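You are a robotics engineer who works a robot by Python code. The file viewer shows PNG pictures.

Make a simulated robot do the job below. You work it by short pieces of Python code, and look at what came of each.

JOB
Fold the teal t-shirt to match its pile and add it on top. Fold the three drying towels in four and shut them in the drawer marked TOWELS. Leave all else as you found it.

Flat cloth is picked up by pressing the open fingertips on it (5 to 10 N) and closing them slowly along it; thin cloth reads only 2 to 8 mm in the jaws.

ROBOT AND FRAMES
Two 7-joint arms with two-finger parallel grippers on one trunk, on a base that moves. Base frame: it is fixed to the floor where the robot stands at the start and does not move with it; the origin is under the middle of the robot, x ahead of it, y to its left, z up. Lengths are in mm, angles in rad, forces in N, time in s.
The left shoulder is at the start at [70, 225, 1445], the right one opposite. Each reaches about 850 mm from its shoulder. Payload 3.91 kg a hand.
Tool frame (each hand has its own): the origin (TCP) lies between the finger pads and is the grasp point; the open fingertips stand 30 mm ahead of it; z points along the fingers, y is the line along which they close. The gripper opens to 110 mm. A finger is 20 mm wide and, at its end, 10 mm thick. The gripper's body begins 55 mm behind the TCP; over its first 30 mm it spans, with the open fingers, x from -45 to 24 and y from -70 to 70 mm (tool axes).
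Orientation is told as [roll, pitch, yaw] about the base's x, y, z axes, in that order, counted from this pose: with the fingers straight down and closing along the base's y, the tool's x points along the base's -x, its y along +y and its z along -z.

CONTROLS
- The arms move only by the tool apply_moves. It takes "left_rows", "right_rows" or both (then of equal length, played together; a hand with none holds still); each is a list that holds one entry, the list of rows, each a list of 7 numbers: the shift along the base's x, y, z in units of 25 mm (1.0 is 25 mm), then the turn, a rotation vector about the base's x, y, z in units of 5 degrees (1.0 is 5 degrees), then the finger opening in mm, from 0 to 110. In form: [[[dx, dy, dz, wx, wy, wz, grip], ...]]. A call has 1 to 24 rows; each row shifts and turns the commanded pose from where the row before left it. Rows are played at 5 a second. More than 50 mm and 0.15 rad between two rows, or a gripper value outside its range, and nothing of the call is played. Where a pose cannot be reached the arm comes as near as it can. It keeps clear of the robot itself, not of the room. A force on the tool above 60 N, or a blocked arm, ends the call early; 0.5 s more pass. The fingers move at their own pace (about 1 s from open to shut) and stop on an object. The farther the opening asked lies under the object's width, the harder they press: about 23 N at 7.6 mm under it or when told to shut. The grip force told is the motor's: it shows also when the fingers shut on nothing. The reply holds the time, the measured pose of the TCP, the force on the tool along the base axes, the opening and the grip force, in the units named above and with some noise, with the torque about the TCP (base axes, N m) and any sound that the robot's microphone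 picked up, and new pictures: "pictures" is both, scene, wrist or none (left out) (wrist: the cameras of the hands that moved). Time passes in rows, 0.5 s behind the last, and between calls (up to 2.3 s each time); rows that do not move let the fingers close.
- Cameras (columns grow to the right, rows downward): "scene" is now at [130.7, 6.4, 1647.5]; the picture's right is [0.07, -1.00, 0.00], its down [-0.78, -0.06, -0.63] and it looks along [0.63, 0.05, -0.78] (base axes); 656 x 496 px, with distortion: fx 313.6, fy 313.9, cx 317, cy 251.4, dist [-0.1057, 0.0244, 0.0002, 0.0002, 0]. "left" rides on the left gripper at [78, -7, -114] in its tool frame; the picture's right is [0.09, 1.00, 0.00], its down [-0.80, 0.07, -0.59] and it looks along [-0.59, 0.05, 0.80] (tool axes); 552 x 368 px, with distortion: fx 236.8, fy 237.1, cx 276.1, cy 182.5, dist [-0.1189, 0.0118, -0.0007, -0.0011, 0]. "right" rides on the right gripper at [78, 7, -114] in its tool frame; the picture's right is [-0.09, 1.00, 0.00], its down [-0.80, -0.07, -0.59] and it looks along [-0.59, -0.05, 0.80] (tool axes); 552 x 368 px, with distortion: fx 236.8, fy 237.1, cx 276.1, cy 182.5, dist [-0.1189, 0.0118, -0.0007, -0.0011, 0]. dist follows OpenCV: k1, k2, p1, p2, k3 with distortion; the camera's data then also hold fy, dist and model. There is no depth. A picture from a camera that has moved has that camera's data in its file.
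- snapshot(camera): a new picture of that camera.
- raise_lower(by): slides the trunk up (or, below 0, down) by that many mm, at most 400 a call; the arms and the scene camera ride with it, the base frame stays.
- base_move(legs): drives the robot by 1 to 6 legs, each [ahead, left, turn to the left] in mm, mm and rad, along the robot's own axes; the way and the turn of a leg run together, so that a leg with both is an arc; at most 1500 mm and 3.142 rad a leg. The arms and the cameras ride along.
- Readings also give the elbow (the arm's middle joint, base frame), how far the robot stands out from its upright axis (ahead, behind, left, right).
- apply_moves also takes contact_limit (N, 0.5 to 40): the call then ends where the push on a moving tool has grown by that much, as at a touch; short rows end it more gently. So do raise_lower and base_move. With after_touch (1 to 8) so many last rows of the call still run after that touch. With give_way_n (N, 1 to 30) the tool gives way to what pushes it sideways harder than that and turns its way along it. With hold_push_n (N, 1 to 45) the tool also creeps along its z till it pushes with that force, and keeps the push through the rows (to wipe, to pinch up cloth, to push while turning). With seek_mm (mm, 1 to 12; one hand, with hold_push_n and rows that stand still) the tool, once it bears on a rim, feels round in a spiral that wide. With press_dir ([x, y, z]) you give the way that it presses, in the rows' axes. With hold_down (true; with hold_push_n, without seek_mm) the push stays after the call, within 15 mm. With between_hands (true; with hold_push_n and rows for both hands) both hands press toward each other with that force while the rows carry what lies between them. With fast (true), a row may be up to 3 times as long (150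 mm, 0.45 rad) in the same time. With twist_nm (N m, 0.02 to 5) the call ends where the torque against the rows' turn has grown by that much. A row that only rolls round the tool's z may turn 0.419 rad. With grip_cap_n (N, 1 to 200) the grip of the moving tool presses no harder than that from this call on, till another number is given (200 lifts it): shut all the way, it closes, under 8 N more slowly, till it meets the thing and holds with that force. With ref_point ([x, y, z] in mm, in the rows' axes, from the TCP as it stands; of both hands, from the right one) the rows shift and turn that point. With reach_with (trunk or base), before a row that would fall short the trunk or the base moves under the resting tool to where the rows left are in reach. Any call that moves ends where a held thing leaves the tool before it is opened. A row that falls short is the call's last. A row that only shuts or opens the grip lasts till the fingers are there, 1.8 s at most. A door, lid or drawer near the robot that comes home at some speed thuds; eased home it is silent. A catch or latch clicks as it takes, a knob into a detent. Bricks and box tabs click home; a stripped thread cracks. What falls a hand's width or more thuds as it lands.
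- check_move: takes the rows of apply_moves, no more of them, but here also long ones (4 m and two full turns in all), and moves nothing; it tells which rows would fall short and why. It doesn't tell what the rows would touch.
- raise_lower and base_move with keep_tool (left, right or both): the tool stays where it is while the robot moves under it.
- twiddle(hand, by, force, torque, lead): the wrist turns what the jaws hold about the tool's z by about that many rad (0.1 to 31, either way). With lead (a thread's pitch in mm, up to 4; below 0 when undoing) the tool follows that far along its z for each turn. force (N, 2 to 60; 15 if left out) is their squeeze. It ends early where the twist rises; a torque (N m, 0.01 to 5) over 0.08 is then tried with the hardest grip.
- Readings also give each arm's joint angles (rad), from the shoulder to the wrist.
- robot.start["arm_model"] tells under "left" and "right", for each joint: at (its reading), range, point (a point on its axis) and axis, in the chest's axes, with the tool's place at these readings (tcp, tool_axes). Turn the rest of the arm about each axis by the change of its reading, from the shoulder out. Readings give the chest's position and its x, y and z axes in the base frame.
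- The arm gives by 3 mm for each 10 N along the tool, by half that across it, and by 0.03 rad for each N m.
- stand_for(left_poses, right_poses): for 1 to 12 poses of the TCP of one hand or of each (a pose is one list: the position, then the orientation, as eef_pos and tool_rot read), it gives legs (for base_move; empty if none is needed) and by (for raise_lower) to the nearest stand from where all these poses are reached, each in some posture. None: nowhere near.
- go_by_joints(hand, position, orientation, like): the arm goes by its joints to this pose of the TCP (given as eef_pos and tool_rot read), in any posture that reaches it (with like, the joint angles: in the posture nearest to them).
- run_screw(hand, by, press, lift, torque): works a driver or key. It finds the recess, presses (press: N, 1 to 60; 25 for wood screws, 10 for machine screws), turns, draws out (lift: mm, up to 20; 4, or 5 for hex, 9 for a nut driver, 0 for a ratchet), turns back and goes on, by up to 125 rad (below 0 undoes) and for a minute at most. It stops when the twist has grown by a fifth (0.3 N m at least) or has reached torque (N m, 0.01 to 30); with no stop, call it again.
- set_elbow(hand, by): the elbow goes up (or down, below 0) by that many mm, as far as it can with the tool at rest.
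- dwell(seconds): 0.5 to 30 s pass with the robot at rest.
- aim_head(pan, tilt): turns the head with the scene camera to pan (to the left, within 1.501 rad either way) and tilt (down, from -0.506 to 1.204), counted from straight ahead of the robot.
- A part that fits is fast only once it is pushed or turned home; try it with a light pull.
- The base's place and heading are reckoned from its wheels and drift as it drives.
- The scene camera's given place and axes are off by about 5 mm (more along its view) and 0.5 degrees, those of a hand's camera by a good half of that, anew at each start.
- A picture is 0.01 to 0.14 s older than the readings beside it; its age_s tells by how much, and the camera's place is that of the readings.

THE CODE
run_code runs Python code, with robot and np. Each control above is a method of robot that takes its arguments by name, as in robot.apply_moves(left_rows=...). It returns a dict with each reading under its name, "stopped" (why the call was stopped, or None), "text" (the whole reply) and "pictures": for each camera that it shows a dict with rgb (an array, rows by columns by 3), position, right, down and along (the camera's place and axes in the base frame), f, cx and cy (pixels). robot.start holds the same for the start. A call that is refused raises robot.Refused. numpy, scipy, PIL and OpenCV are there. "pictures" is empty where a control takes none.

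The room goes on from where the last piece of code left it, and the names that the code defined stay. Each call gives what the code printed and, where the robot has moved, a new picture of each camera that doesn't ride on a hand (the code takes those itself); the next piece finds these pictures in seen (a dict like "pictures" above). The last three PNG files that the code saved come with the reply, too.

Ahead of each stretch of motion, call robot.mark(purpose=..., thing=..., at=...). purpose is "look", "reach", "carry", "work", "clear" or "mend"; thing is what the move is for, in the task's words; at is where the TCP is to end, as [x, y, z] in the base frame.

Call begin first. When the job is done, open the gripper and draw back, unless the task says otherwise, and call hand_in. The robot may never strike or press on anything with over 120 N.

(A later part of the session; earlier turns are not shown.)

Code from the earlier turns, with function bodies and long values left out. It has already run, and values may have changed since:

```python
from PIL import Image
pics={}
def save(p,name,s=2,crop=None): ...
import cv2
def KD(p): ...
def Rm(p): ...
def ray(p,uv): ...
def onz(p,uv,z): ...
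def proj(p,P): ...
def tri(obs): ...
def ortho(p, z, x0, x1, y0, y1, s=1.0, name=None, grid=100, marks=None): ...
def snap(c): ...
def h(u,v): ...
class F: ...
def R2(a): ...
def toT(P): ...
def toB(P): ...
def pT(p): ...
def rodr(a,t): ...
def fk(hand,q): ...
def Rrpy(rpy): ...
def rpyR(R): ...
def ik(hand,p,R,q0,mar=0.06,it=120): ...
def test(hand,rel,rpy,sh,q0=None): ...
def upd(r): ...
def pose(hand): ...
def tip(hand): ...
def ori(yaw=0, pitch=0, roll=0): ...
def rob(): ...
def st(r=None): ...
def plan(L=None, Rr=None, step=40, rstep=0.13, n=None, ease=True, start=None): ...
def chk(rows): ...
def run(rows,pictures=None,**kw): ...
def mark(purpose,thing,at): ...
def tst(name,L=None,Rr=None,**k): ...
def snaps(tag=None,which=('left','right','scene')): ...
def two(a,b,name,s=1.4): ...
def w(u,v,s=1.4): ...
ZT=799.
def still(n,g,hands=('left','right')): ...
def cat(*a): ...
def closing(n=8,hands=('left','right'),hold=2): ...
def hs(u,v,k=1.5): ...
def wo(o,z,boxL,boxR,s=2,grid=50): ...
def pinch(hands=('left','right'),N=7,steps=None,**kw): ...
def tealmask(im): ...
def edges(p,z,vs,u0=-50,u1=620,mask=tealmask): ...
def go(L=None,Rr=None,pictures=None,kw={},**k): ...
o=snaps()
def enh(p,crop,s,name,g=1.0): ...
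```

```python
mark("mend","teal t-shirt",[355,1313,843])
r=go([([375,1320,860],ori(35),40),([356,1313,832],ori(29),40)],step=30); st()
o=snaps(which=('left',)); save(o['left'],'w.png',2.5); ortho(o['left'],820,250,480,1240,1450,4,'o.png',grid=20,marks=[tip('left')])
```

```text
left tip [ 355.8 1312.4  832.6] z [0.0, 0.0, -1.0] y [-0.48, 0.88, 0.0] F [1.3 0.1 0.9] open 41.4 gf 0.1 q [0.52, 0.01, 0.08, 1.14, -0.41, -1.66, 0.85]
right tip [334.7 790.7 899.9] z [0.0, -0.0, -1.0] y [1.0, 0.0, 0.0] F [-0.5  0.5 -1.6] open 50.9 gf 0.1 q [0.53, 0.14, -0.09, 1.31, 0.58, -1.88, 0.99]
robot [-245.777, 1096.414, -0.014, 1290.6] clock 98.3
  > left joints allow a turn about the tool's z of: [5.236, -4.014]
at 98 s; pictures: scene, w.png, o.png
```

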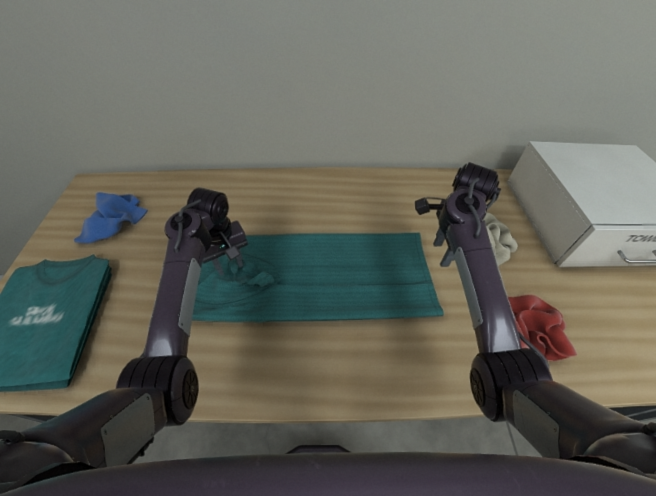

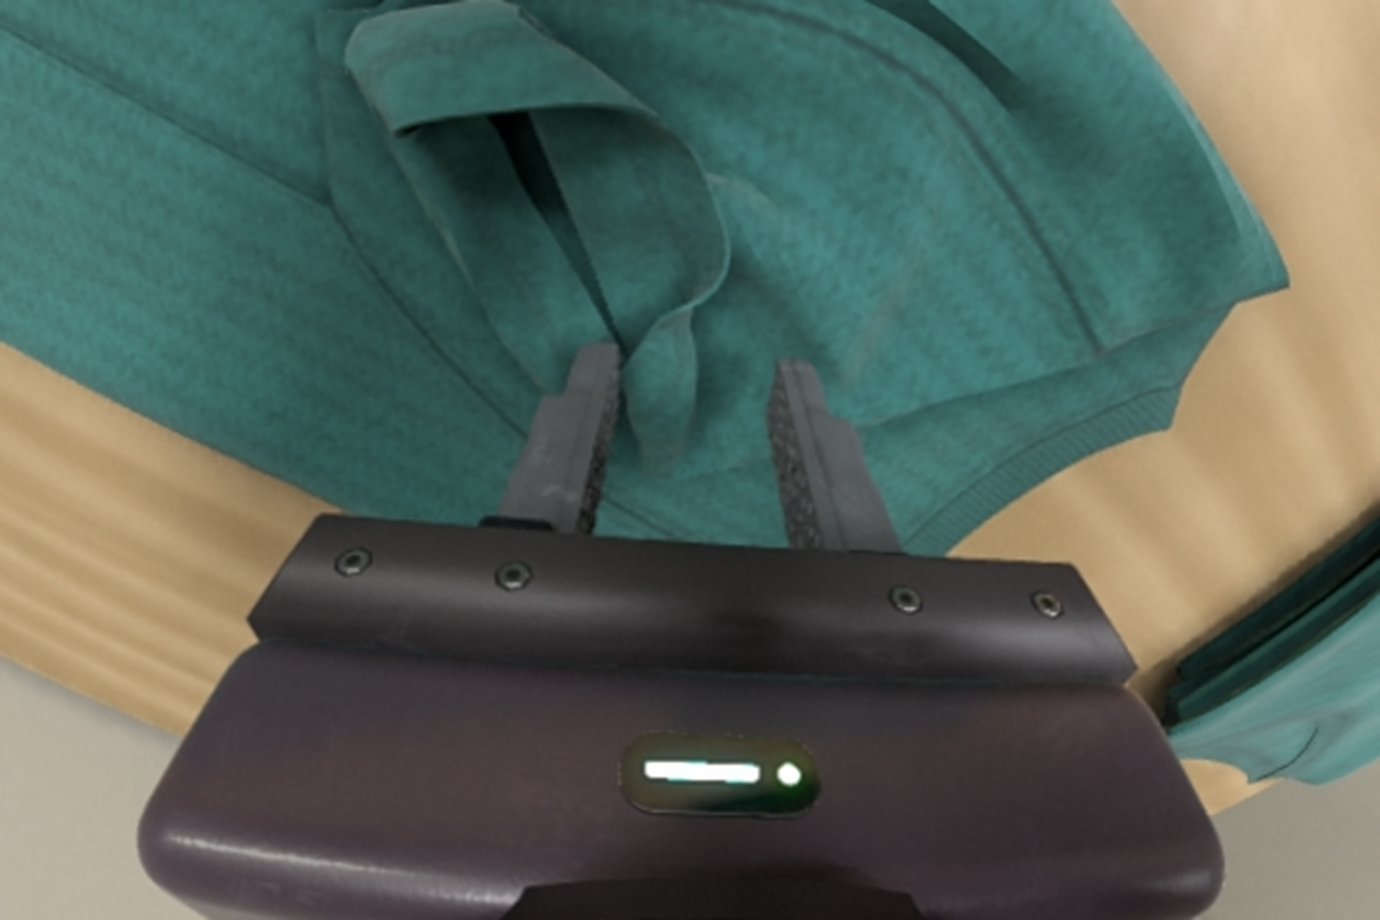

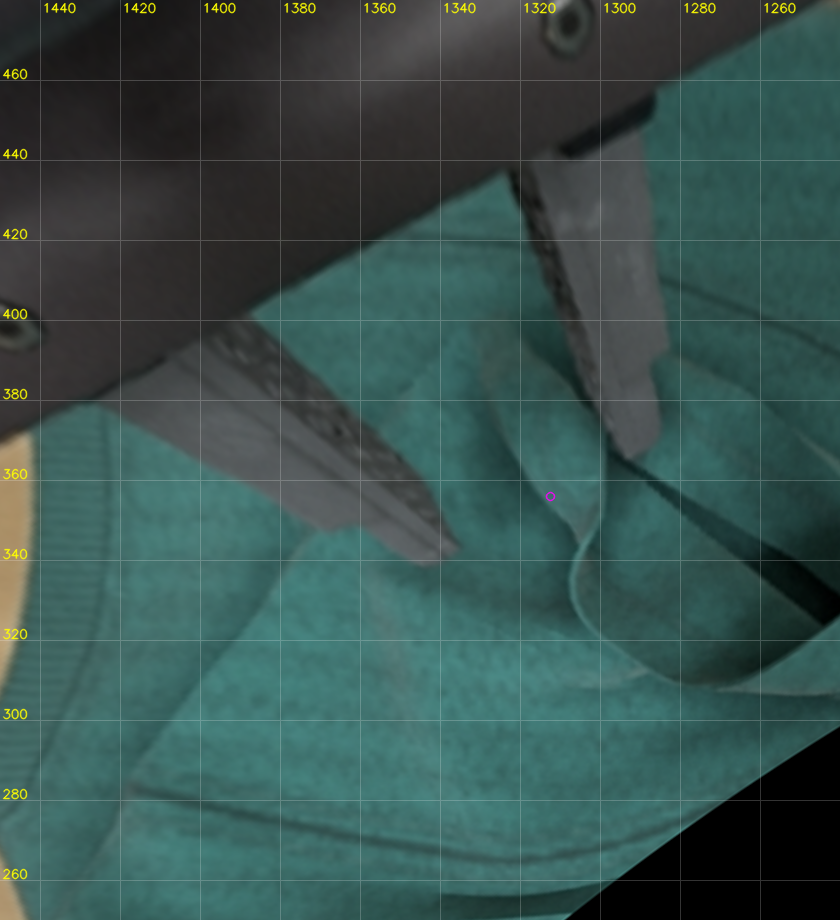

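```python
r=go([([351,1310,811],ori(29),40)],step=15); st()
r=run({'left_rows':[[0,0,0,0,0,0,0.]]*2}); st()
r=go([([362,1312,838],None),([395,1315,852],ori(29,0))],step=18); st()
o=snaps(which=('left',)); save(o['left'],'w.png',2.5)
```

```text
left tip [ 350.6 1310.3  810.6] z [-0.0, -0.0, -1.0] y [-0.49, 0.87, -0.0] F [ 0.7 -0.5  2.2] open 40.3 gf 0.0 q [0.51, 0.01, 0.07, 1.11, -0.4, -1.61, 0.85]
right tip [334.7 790.7 899.8] z [0.0, -0.0, -1.0] y [1.0, 0.0, 0.0] F [-0.5  0.5 -1.6] open 50.9 gf 0.0 q [0.53, 0.14, -0.09, 1.31, 0.58, -1.88, 0.99]
robot [-245.777, 1096.414, -0.014, 1290.6] clock 99.7
  > left joints allow a turn about the tool's z of: [5.236, -4.014]
left tip [ 351.1 1310.2  811.6] z [-0.0, -0.0, -1.0] y [-0.49, 0.87, 0.0] F [-0.1 -1.4  2.6] open 3.4 gf 22.8 q [0.51, 0.01, 0.07, 1.11, -0.39, -1.62, 0.85]
right tip [334.8 790.7 899.9] z [0.0, -0.0, -1.0] y [1.0, 0.0, 0.0] F [-0.5  0.5 -1.6] open 50.9 gf 0.1 q [0.53, 0.14, -0.09, 1.31, 0.58, -1.88, 0.99]
robot [-245.777, 1096.414, -0.014, 1290.6] clock 101.9
  > left joints allow a turn about the tool's z of: [5.236, -4.014]
left tip [ 395.1 1315.5  851.5] z [0.0, -0.0, -1.0] y [-0.49, 0.87, -0.0] F [-0.7 -1.3 -0.9] open 3.4 gf 22.9 q [0.7, 0.03, 0.08, 0.93, -0.47, -1.63, 0.91]
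right tip [335.  790.4 899.7] z [0.0, -0.0, -1.0] y [1.0, 0.0, 0.0] F [-1.4  0.6 -1.5] open 50.9 gf 0.1 q [0.53, 0.15, -0.09, 1.31, 0.58, -1.88, 0.99]
robot [-245.777, 1096.414, -0.014, 1289.9] clock 103.5
  > left joints allow a turn about the tool's z of: [4.887, -3.84]
at 104 s; pictures: scene, w.png
```

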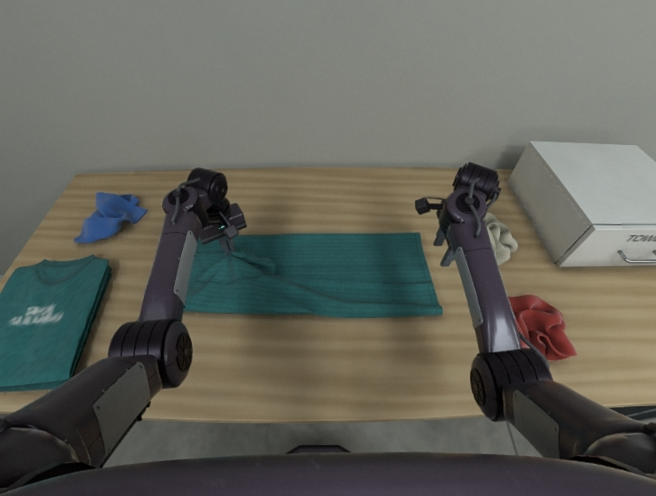

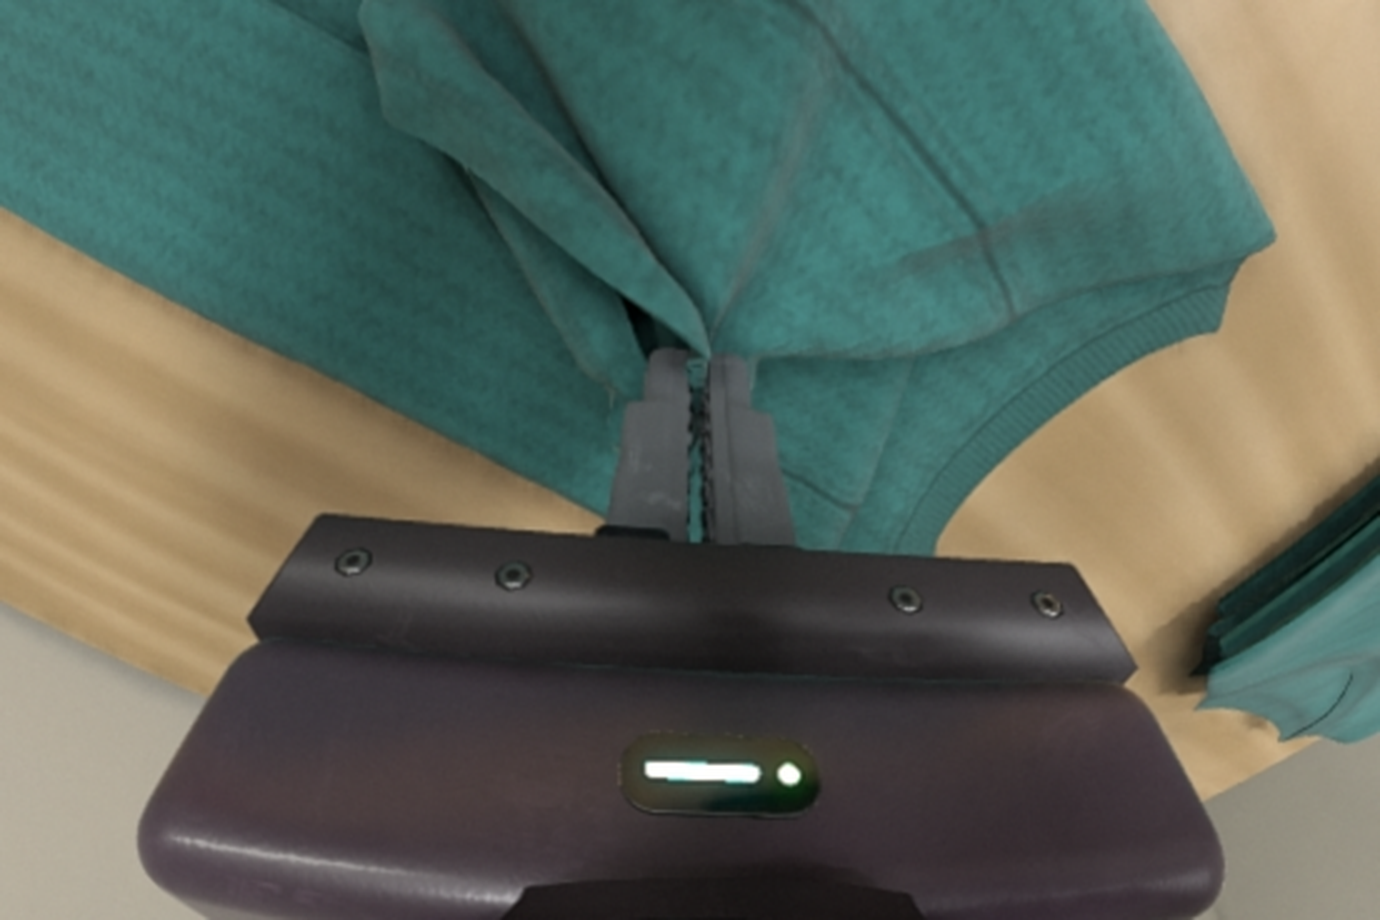

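```python
o=snaps(); print(edges(o['scene'],803,range(800,1470,60)))
ortho(o['scene'],ZT+4,100,600,700,1600,1.6,'o.png',grid=50); ortho(o['left'],806,200,520,1200,1520,3,'o2.png',grid=20,marks=[tip('left')])
```

```text
[(800, 230.0, 496.0), (860, 229.0, 494.0), (920, 228.0, 494.0), (980, 228.0, 495.0), (1040, 231.0, 496.0), (1100, 240.0, 497.0), (1160, 240.0, 496.0), (1220, 242.0, 493.0), (1280, 243.0, 494.0), (1340, 245.0, 428.0), (1400, 249.0, 468.0), (1460, None, None)]
at 104 s; pictures: o.png, o2.png
```

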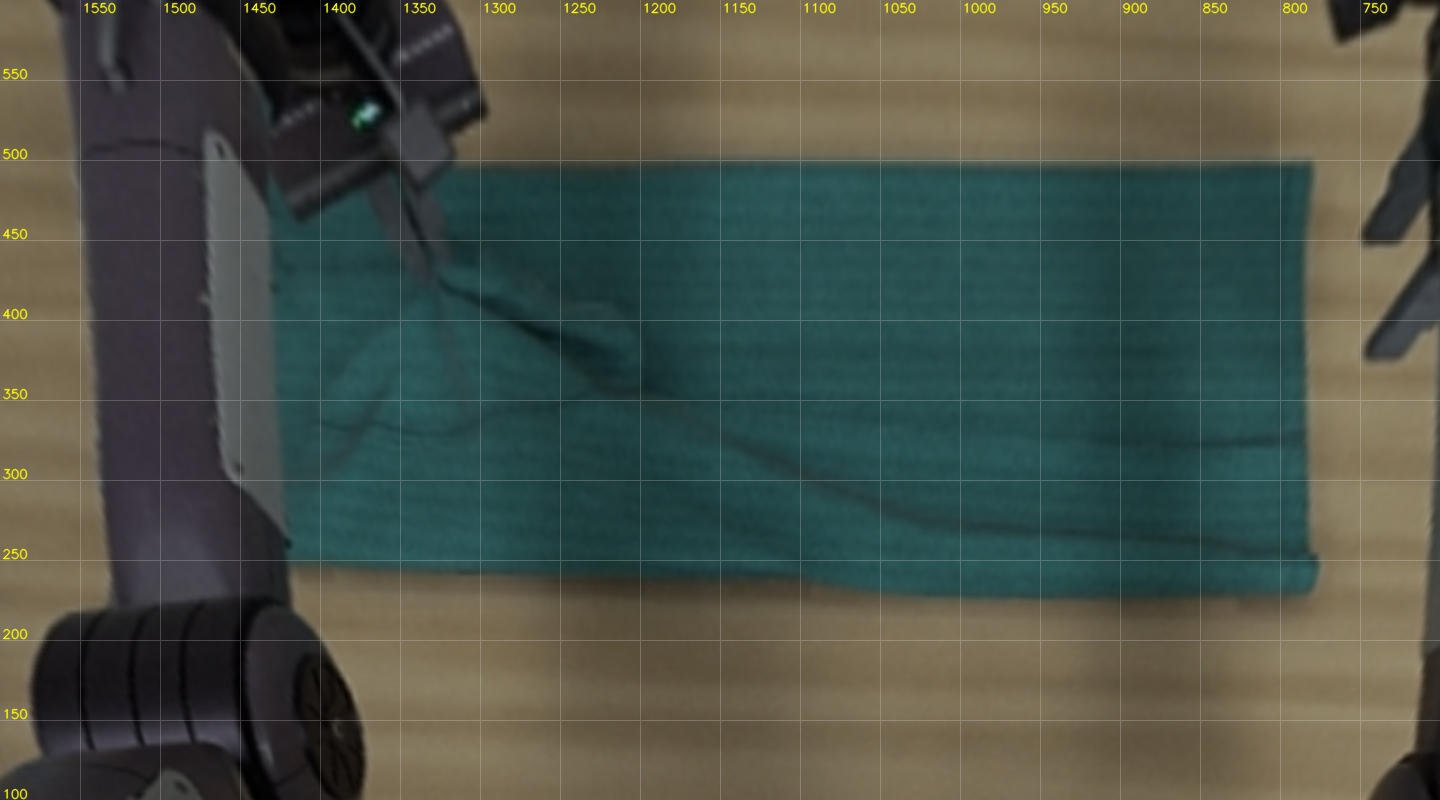

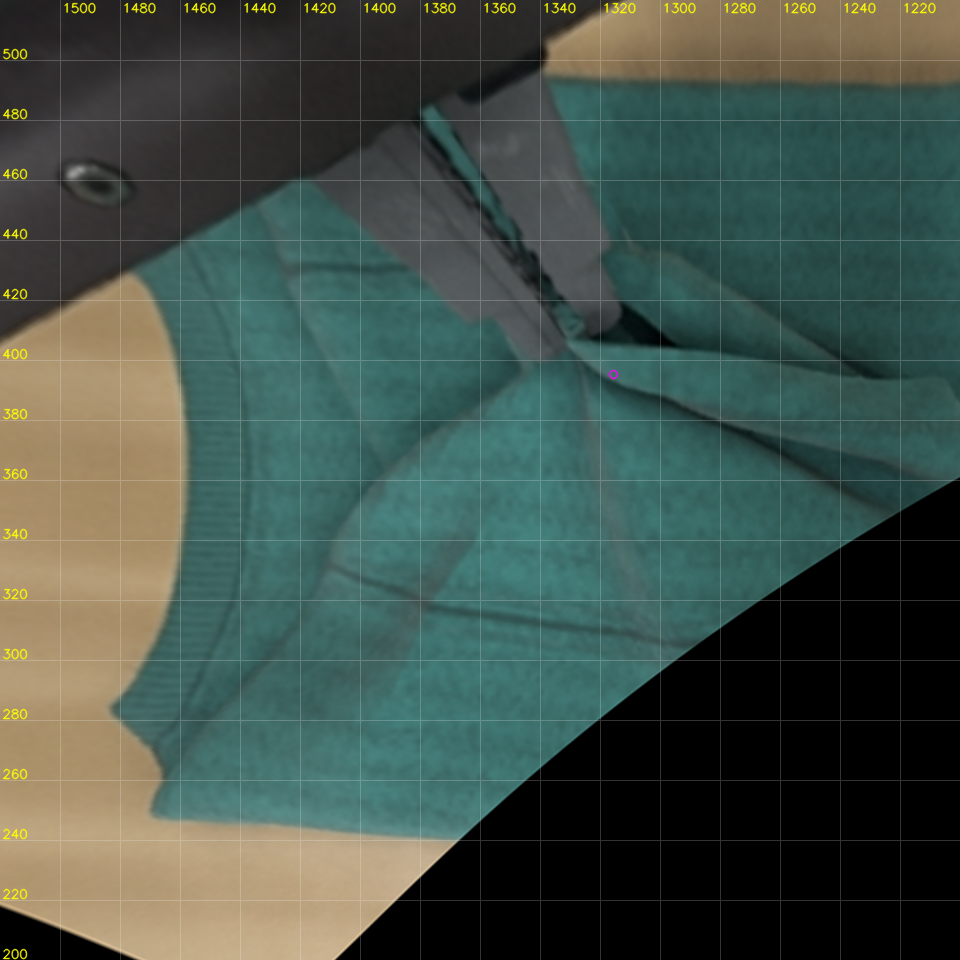

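```python
mark("mend","teal t-shirt",[355,1313,846])
r=go([([350,1314,882],None),([295,1313,885],None)],step=22); st()
o=snaps(); print(edges(o['scene'],803,range(800,1470,60))); save(o['left'],'w.png',2)
```

```text
left tip [ 294.9 1312.9  884.7] z [0.0, -0.0, -1.0] y [-0.48, 0.88, -0.0] F [2.1 0.3 0.8] open 3.4 gf 23.0 q [0.36, -0.11, 0.22, 1.54, -0.55, -1.91, 0.88]
right tip [335.3 790.4 899.5] z [0.0, -0.0, -1.0] y [1.0, 0.0, 0.0] F [-1.   1.  -1.4] open 50.9 gf 0.0 q [0.54, 0.14, -0.09, 1.3, 0.58, -1.88, 0.99]
robot [-245.777, 1096.414, -0.014, 1289.9] clock 105.8
  > left joints allow a turn about the tool's z of: [0.175, -3.142]
[(800, 228.0, 496.0), (860, 227.0, 494.0), (920, 228.0, 495.0), (980, 227.0, 495.0), (1040, 227.0, 496.0), (1100, 226.0, 497.0), (1160, 226.0, 497.0), (1220, 229.0, 493.0), (1280, 229.0, 494.0), (1340, 235.0, 356.0), (1400, 308.0, 382.0), (1460, None, None)]
at 106 s; pictures: scene, w.png
```

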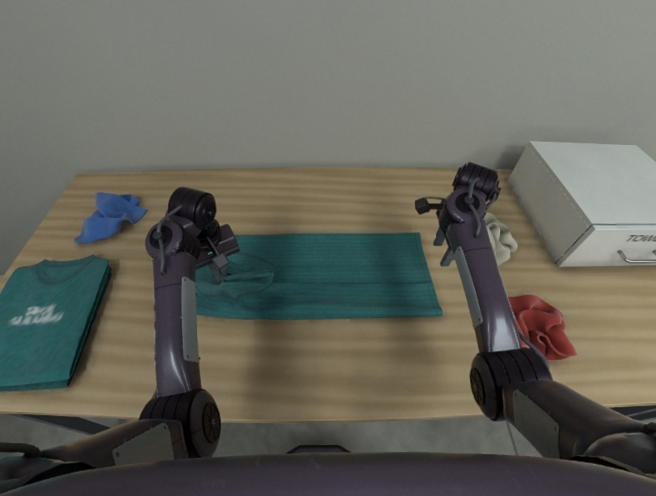

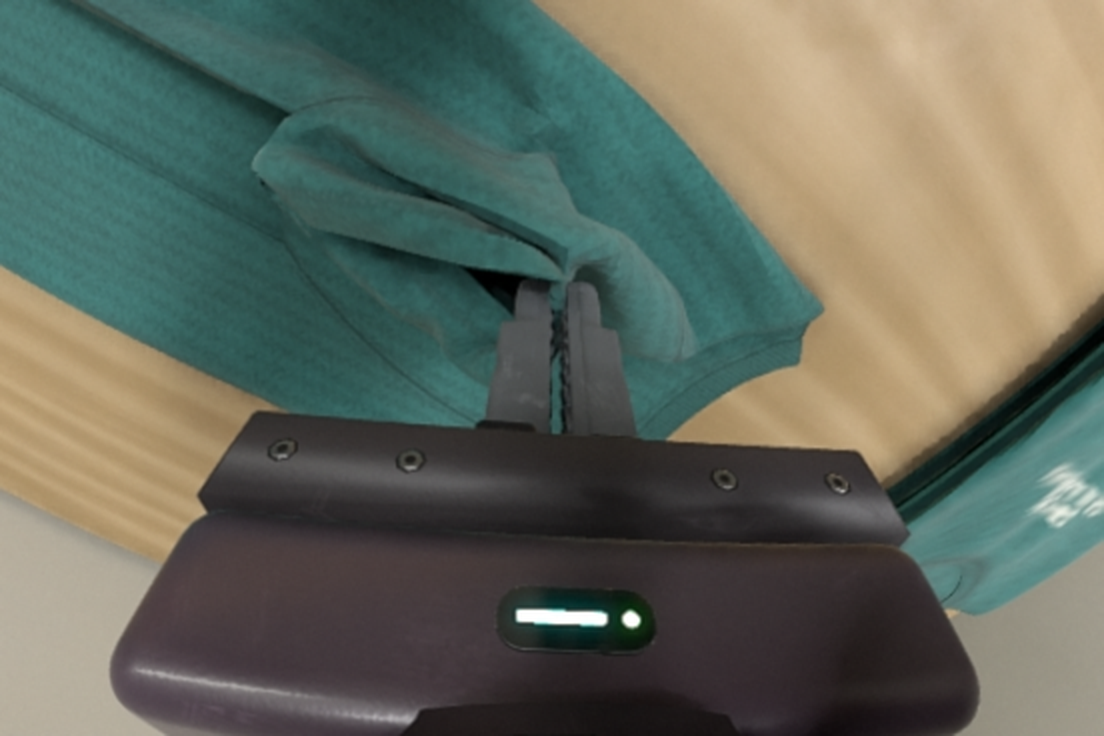

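```python
print(onz(o['left'],[h(822,313),h(800,366),h(700,185),h(545,0)],805))
r=go([([255,1313,895],ori(45,8))],step=22); st()
o=snaps(); print(edges(o['scene'],803,range(800,1470,60))); save(o['left'],'w.png',2); ortho(o['left'],805,180,400,1200,1520,3,'o2.png',grid=20,marks=[tip('left')])
```

```text
[[ 251.3 1467.5  805. ]
 [ 283.1 1486.9  805. ]
 [ 241.2 1360.3  805. ]
 [ 220.8 1259.5  805. ]]
left tip [ 254.4 1312.8  895.3] z [0.13, 0.0, -0.99] y [-0.7, 0.71, -0.09] F [ 2.4 -0.9 -1. ] open 3.4 gf 23.2 q [0.14, -0.12, 0.17, 1.84, -0.47, -1.85, 1.09]
right tip [335.2 790.4 899.4] z [0.0, -0.0, -1.0] y [1.0, 0.0, 0.0] F [-0.7  0.6 -1.1] open 50.9 gf 0.0 q [0.54, 0.14, -0.09, 1.3, 0.58, -1.87, 0.99]
robot [-245.777, 1096.414, -0.014, 1289.9] clock 107.3
  > left joints allow a turn about the tool's z of: [0.349, -2.967]
[(800, 227.0, 496.0), (860, 227.0, 495.0), (920, 227.0, 495.0), (980, 227.0, 495.0), (1040, 227.0, 496.0), (1100, 226.0, 497.0), (1160, 225.0, 497.0), (1220, 228.0, 493.0), (1280, 226.0, 494.0), (1340, 229.0, 495.0), (1400, 241.0, 495.0), (1460, None, None)]
at 108 s; pictures: scene, w.png, o2.png
```

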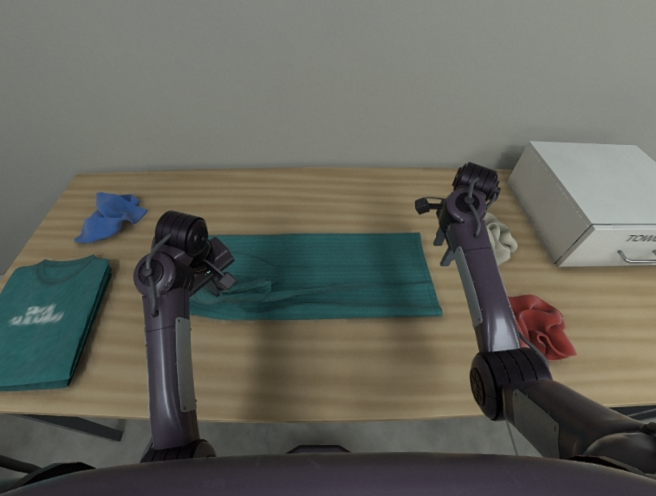

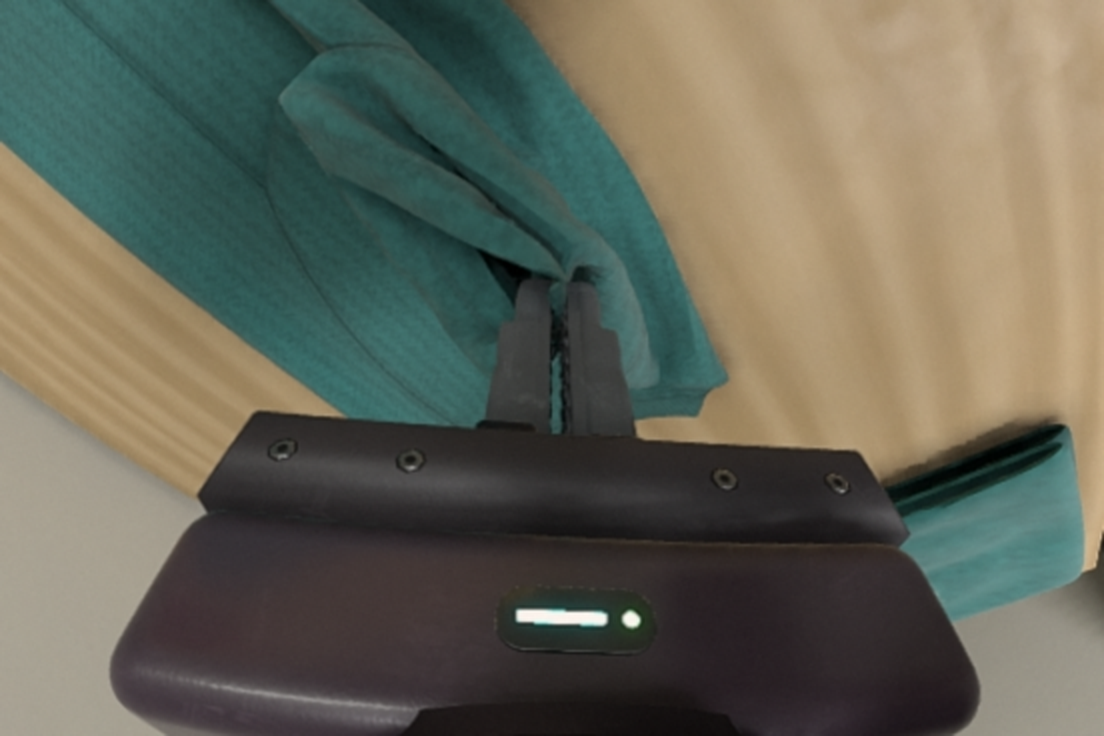

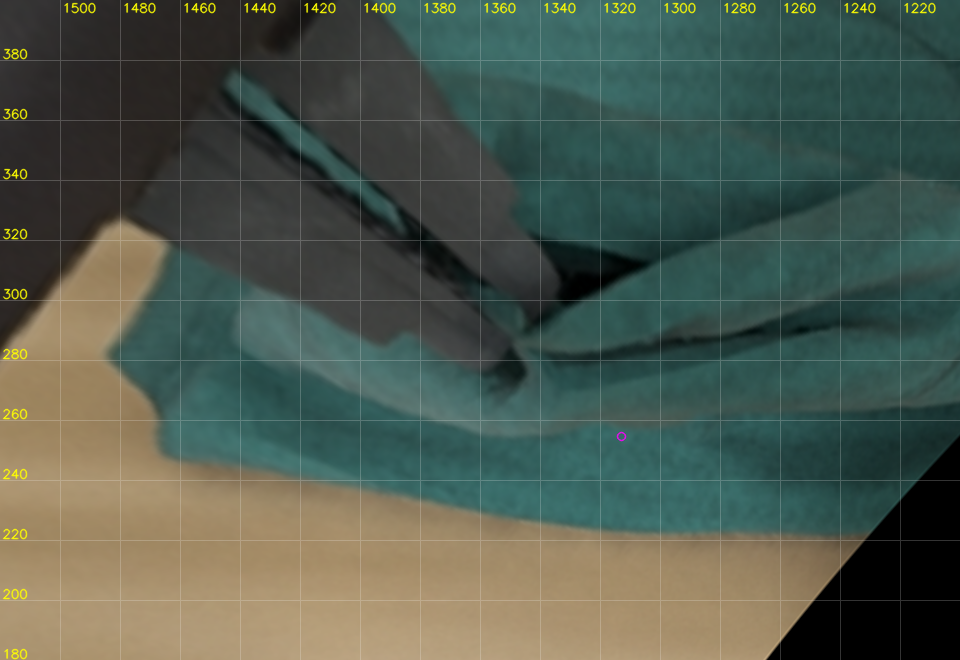

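```python
r=go([([195,1312,900],ori(60,8)),([135,1312,878],ori(70,5))],step=22); st()
o=snaps(); print(edges(o['scene'],803,range(800,1470,60))); save(o['left'],'w.png',2); ortho(o['scene'],ZT+4,50,600,700,1600,1.6,'o.png',grid=50)
```

```text
left tip [ 135.4 1312.6  878.3] z [0.09, 0.01, -1.0] y [-0.94, 0.34, -0.09] F [3.3 0.  0.8] open 3.4 gf 23.5 q [-0.26, -0.14, 0.13, 2.18, -0.38, -1.83, 1.44]
right tip [335.1 790.5 899.5] z [0.0, -0.0, -1.0] y [1.0, 0.0, 0.0] F [ 0.3  0.4 -1. ] open 50.9 gf 0.2 q [0.54, 0.14, -0.09, 1.3, 0.58, -1.87, 0.99]
robot [-245.777, 1096.414, -0.014, 1290.3] clock 109.6
  > left joints allow a turn about the tool's z of: [0.0, -2.094]
[(800, 232.0, 496.0), (860, 226.0, 495.0), (920, 217.0, 494.0), (980, 213.0, 495.0), (1040, 209.0, 496.0), (1100, 199.0, 498.0), (1160, 184.0, 496.0), (1220, 166.0, 493.0), (1280, 155.0, 493.0), (1340, 201.0, 495.0), (1400, 310.0, 494.0), (1460, 407.0, 456.0)]
at 110 s; pictures: scene, w.png, o.png
```

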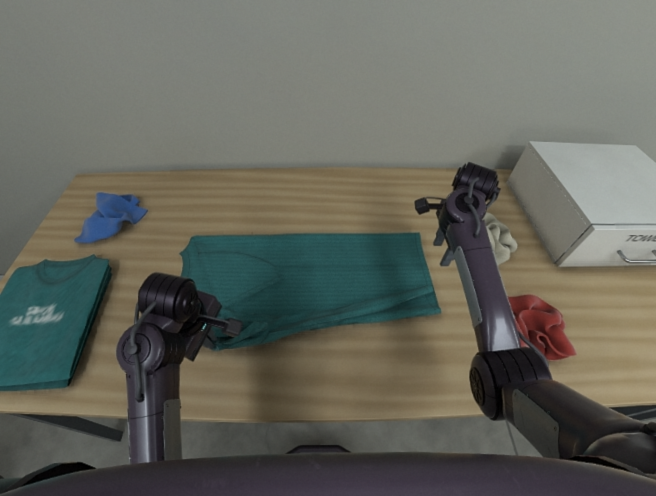

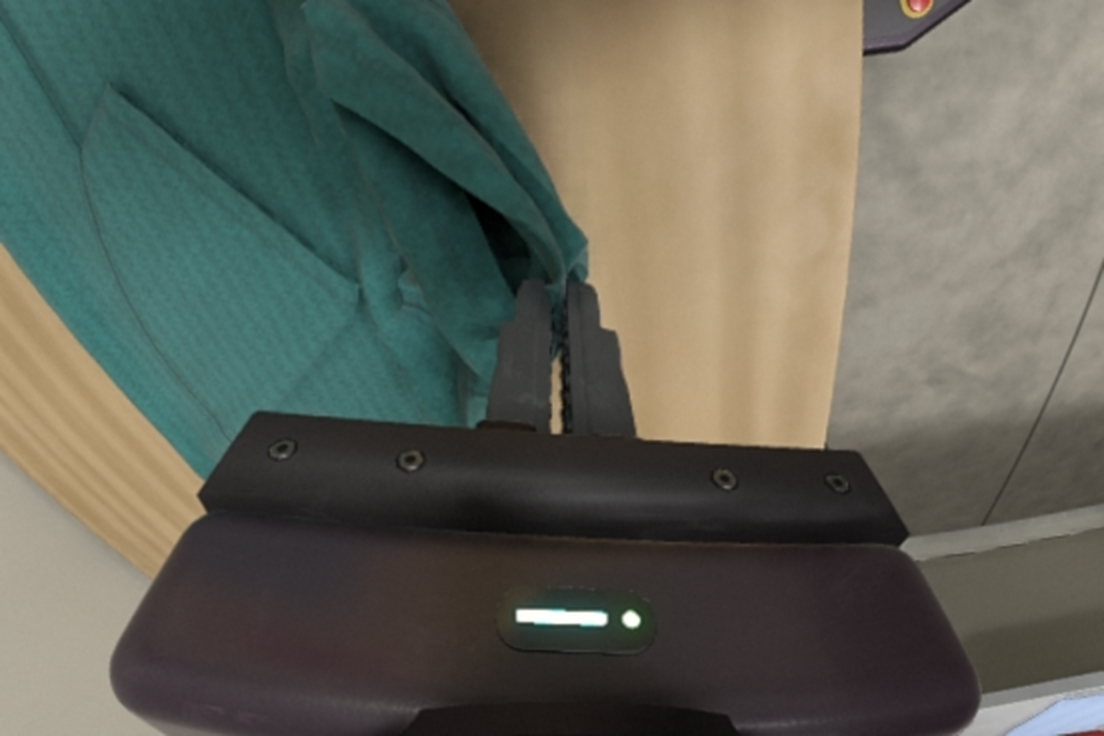

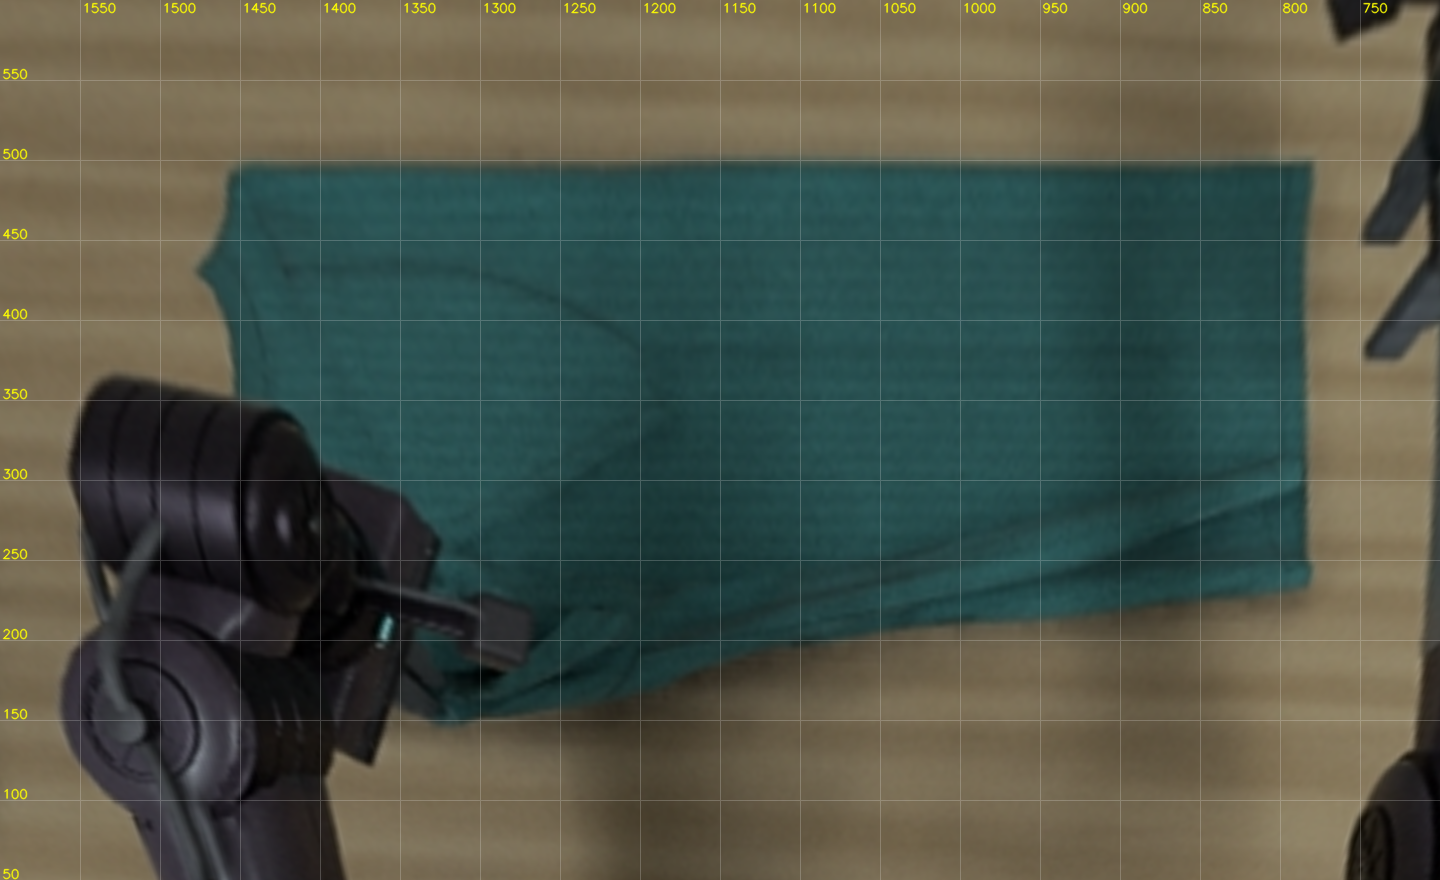

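```python
r=go([([200,1314,880],ori(62,5)),([290,1316,862],ori(45,0)),([346,1316,822],ori(32,0))],step=20); st()
o=snaps(); print(edges(o['scene'],803,range(800,1470,60))); save(o['left'],'w.png',2); ortho(o['scene'],ZT+4,100,600,700,1600,1.6,'o.png',grid=50); ortho(o['left'],805,180,480,1200,1520,3,'o2.png',grid=20,marks=[tip('left')])
```

```text
left tip [ 345.3 1315.9  822.3] z [-0.01, -0.0, -1.0] y [-0.54, 0.84, 0.0] F [-0.6 -0.1  0.6] open 3.4 gf 22.9 q [0.5, 0.01, 0.11, 1.15, -0.47, -1.66, 0.95]
right tip [334.8 790.5 899.8] z [0.0, -0.0, -1.0] y [1.0, 0.0, 0.0] F [ 0.3  0.  -1.2] open 50.9 gf 0.1 q [0.53, 0.14, -0.09, 1.31, 0.58, -1.88, 0.99]
robot [-245.777, 1096.414, -0.014, 1290.3] clock 113.1
  > left joints allow a turn about the tool's z of: [5.236, -4.014]
[(800, 231.0, 496.0), (860, 226.0, 494.0), (920, 218.0, 495.0), (980, 214.0, 495.0), (1040, 214.0, 497.0), (1100, 215.0, 497.0), (1160, 217.0, 496.0), (1220, 222.0, 493.0), (1280, 228.0, 493.0), (1340, 233.0, 366.0), (1400, 260.0, 381.0), (1460, None, None)]
at 113 s; pictures: scene, w.png, o.png, o2.png
```

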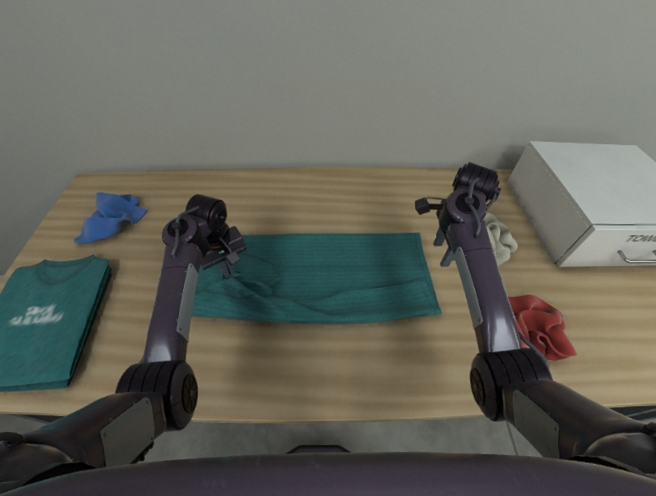

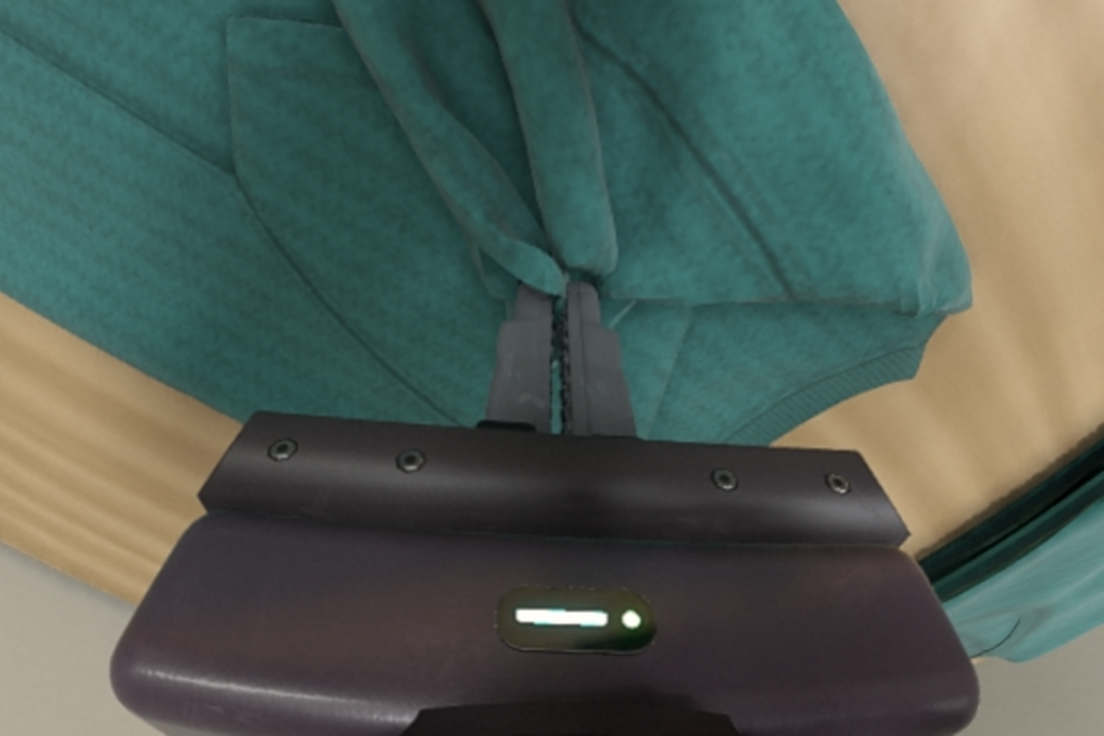

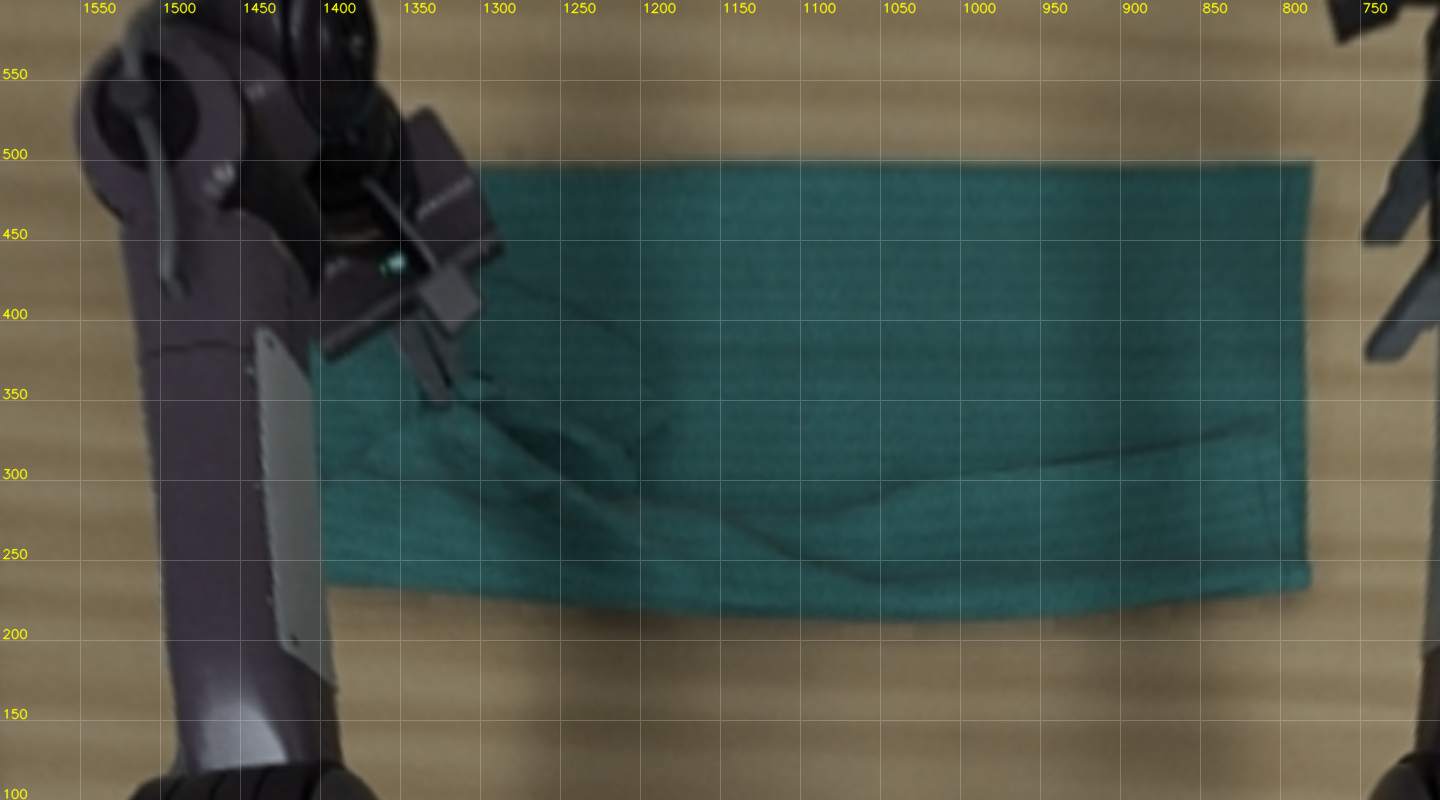

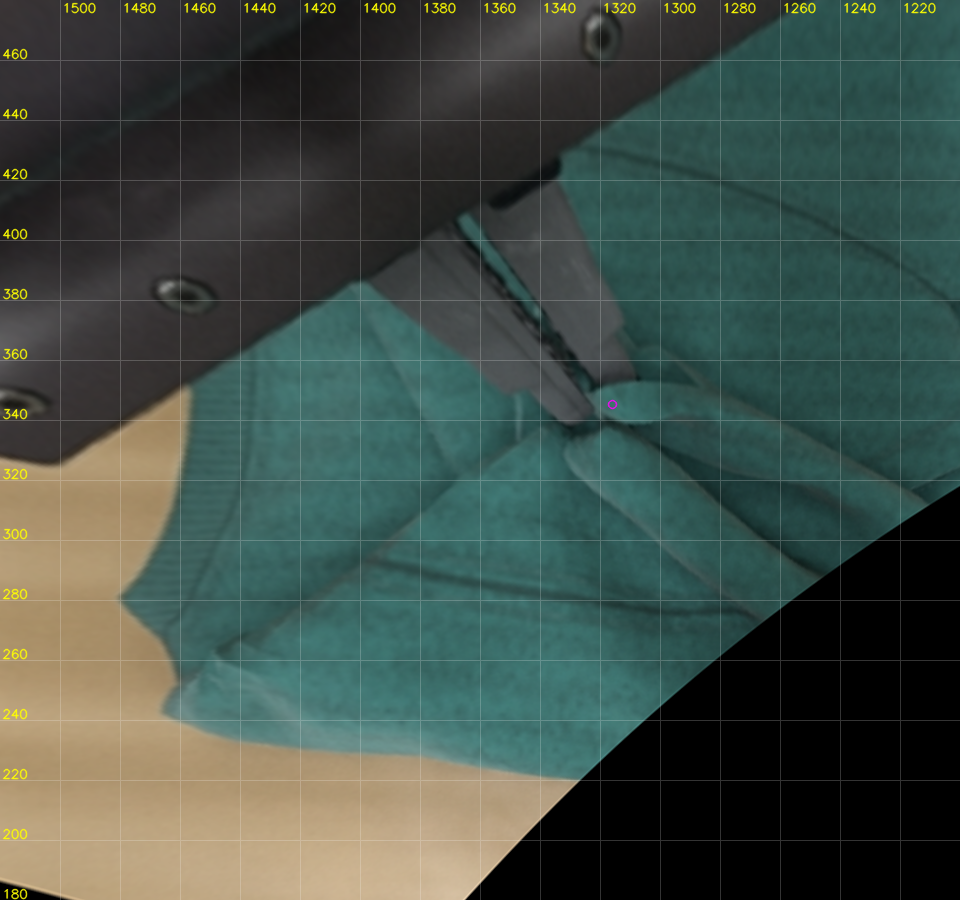

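```python
mark("mend","teal t-shirt",[78,1312,845])
r=go([([300,1315,870],ori(45,3)),([215,1313,905],ori(60,10)),([130,1312,880],ori(72,6)),([72,1312,818],ori(80,0))],step=25); st()
o=snaps(); print(edges(o['scene'],803,range(800,1470,60))); save(o['left'],'w.png',2); ortho(o['scene'],ZT+4,-20,600,700,1600,1.6,'o.png',grid=50)
```

```text
left tip [  71.9 1311.2  817.2] z [0.0, 0.0, -1.0] y [-0.98, 0.18, 0.0] F [ 3.5 -1.4  0.4] open 3.4 gf 23.2 q [-0.46, -0.11, 0.12, 2.16, -0.38, -1.7, 1.63]
right tip [335.  790.5 899.6] z [0.0, -0.0, -1.0] y [1.0, 0.0, 0.0] F [ 0.4  0.3 -1.2] open 50.9 gf 0.1 q [0.54, 0.14, -0.09, 1.3, 0.58, -1.87, 0.99]
robot [-245.777, 1096.414, -0.014, 1290.7] clock 116.8
  > left joints allow a turn about the tool's z of: [0.349, -2.269]
[(800, 239.0, 496.0), (860, 225.0, 495.0), (920, 211.0, 495.0), (980, 197.0, 495.0), (1040, 184.0, 496.0), (1100, 177.0, 495.0), (1160, 141.0, 491.0), (1220, 132.0, 486.0), (1280, 78.0, 482.0), (1340, 188.0, 478.0), (1400, 219.0, 473.0), (1460, 391.0, 422.0)]
at 117 s; pictures: scene, w.png, o.png
```

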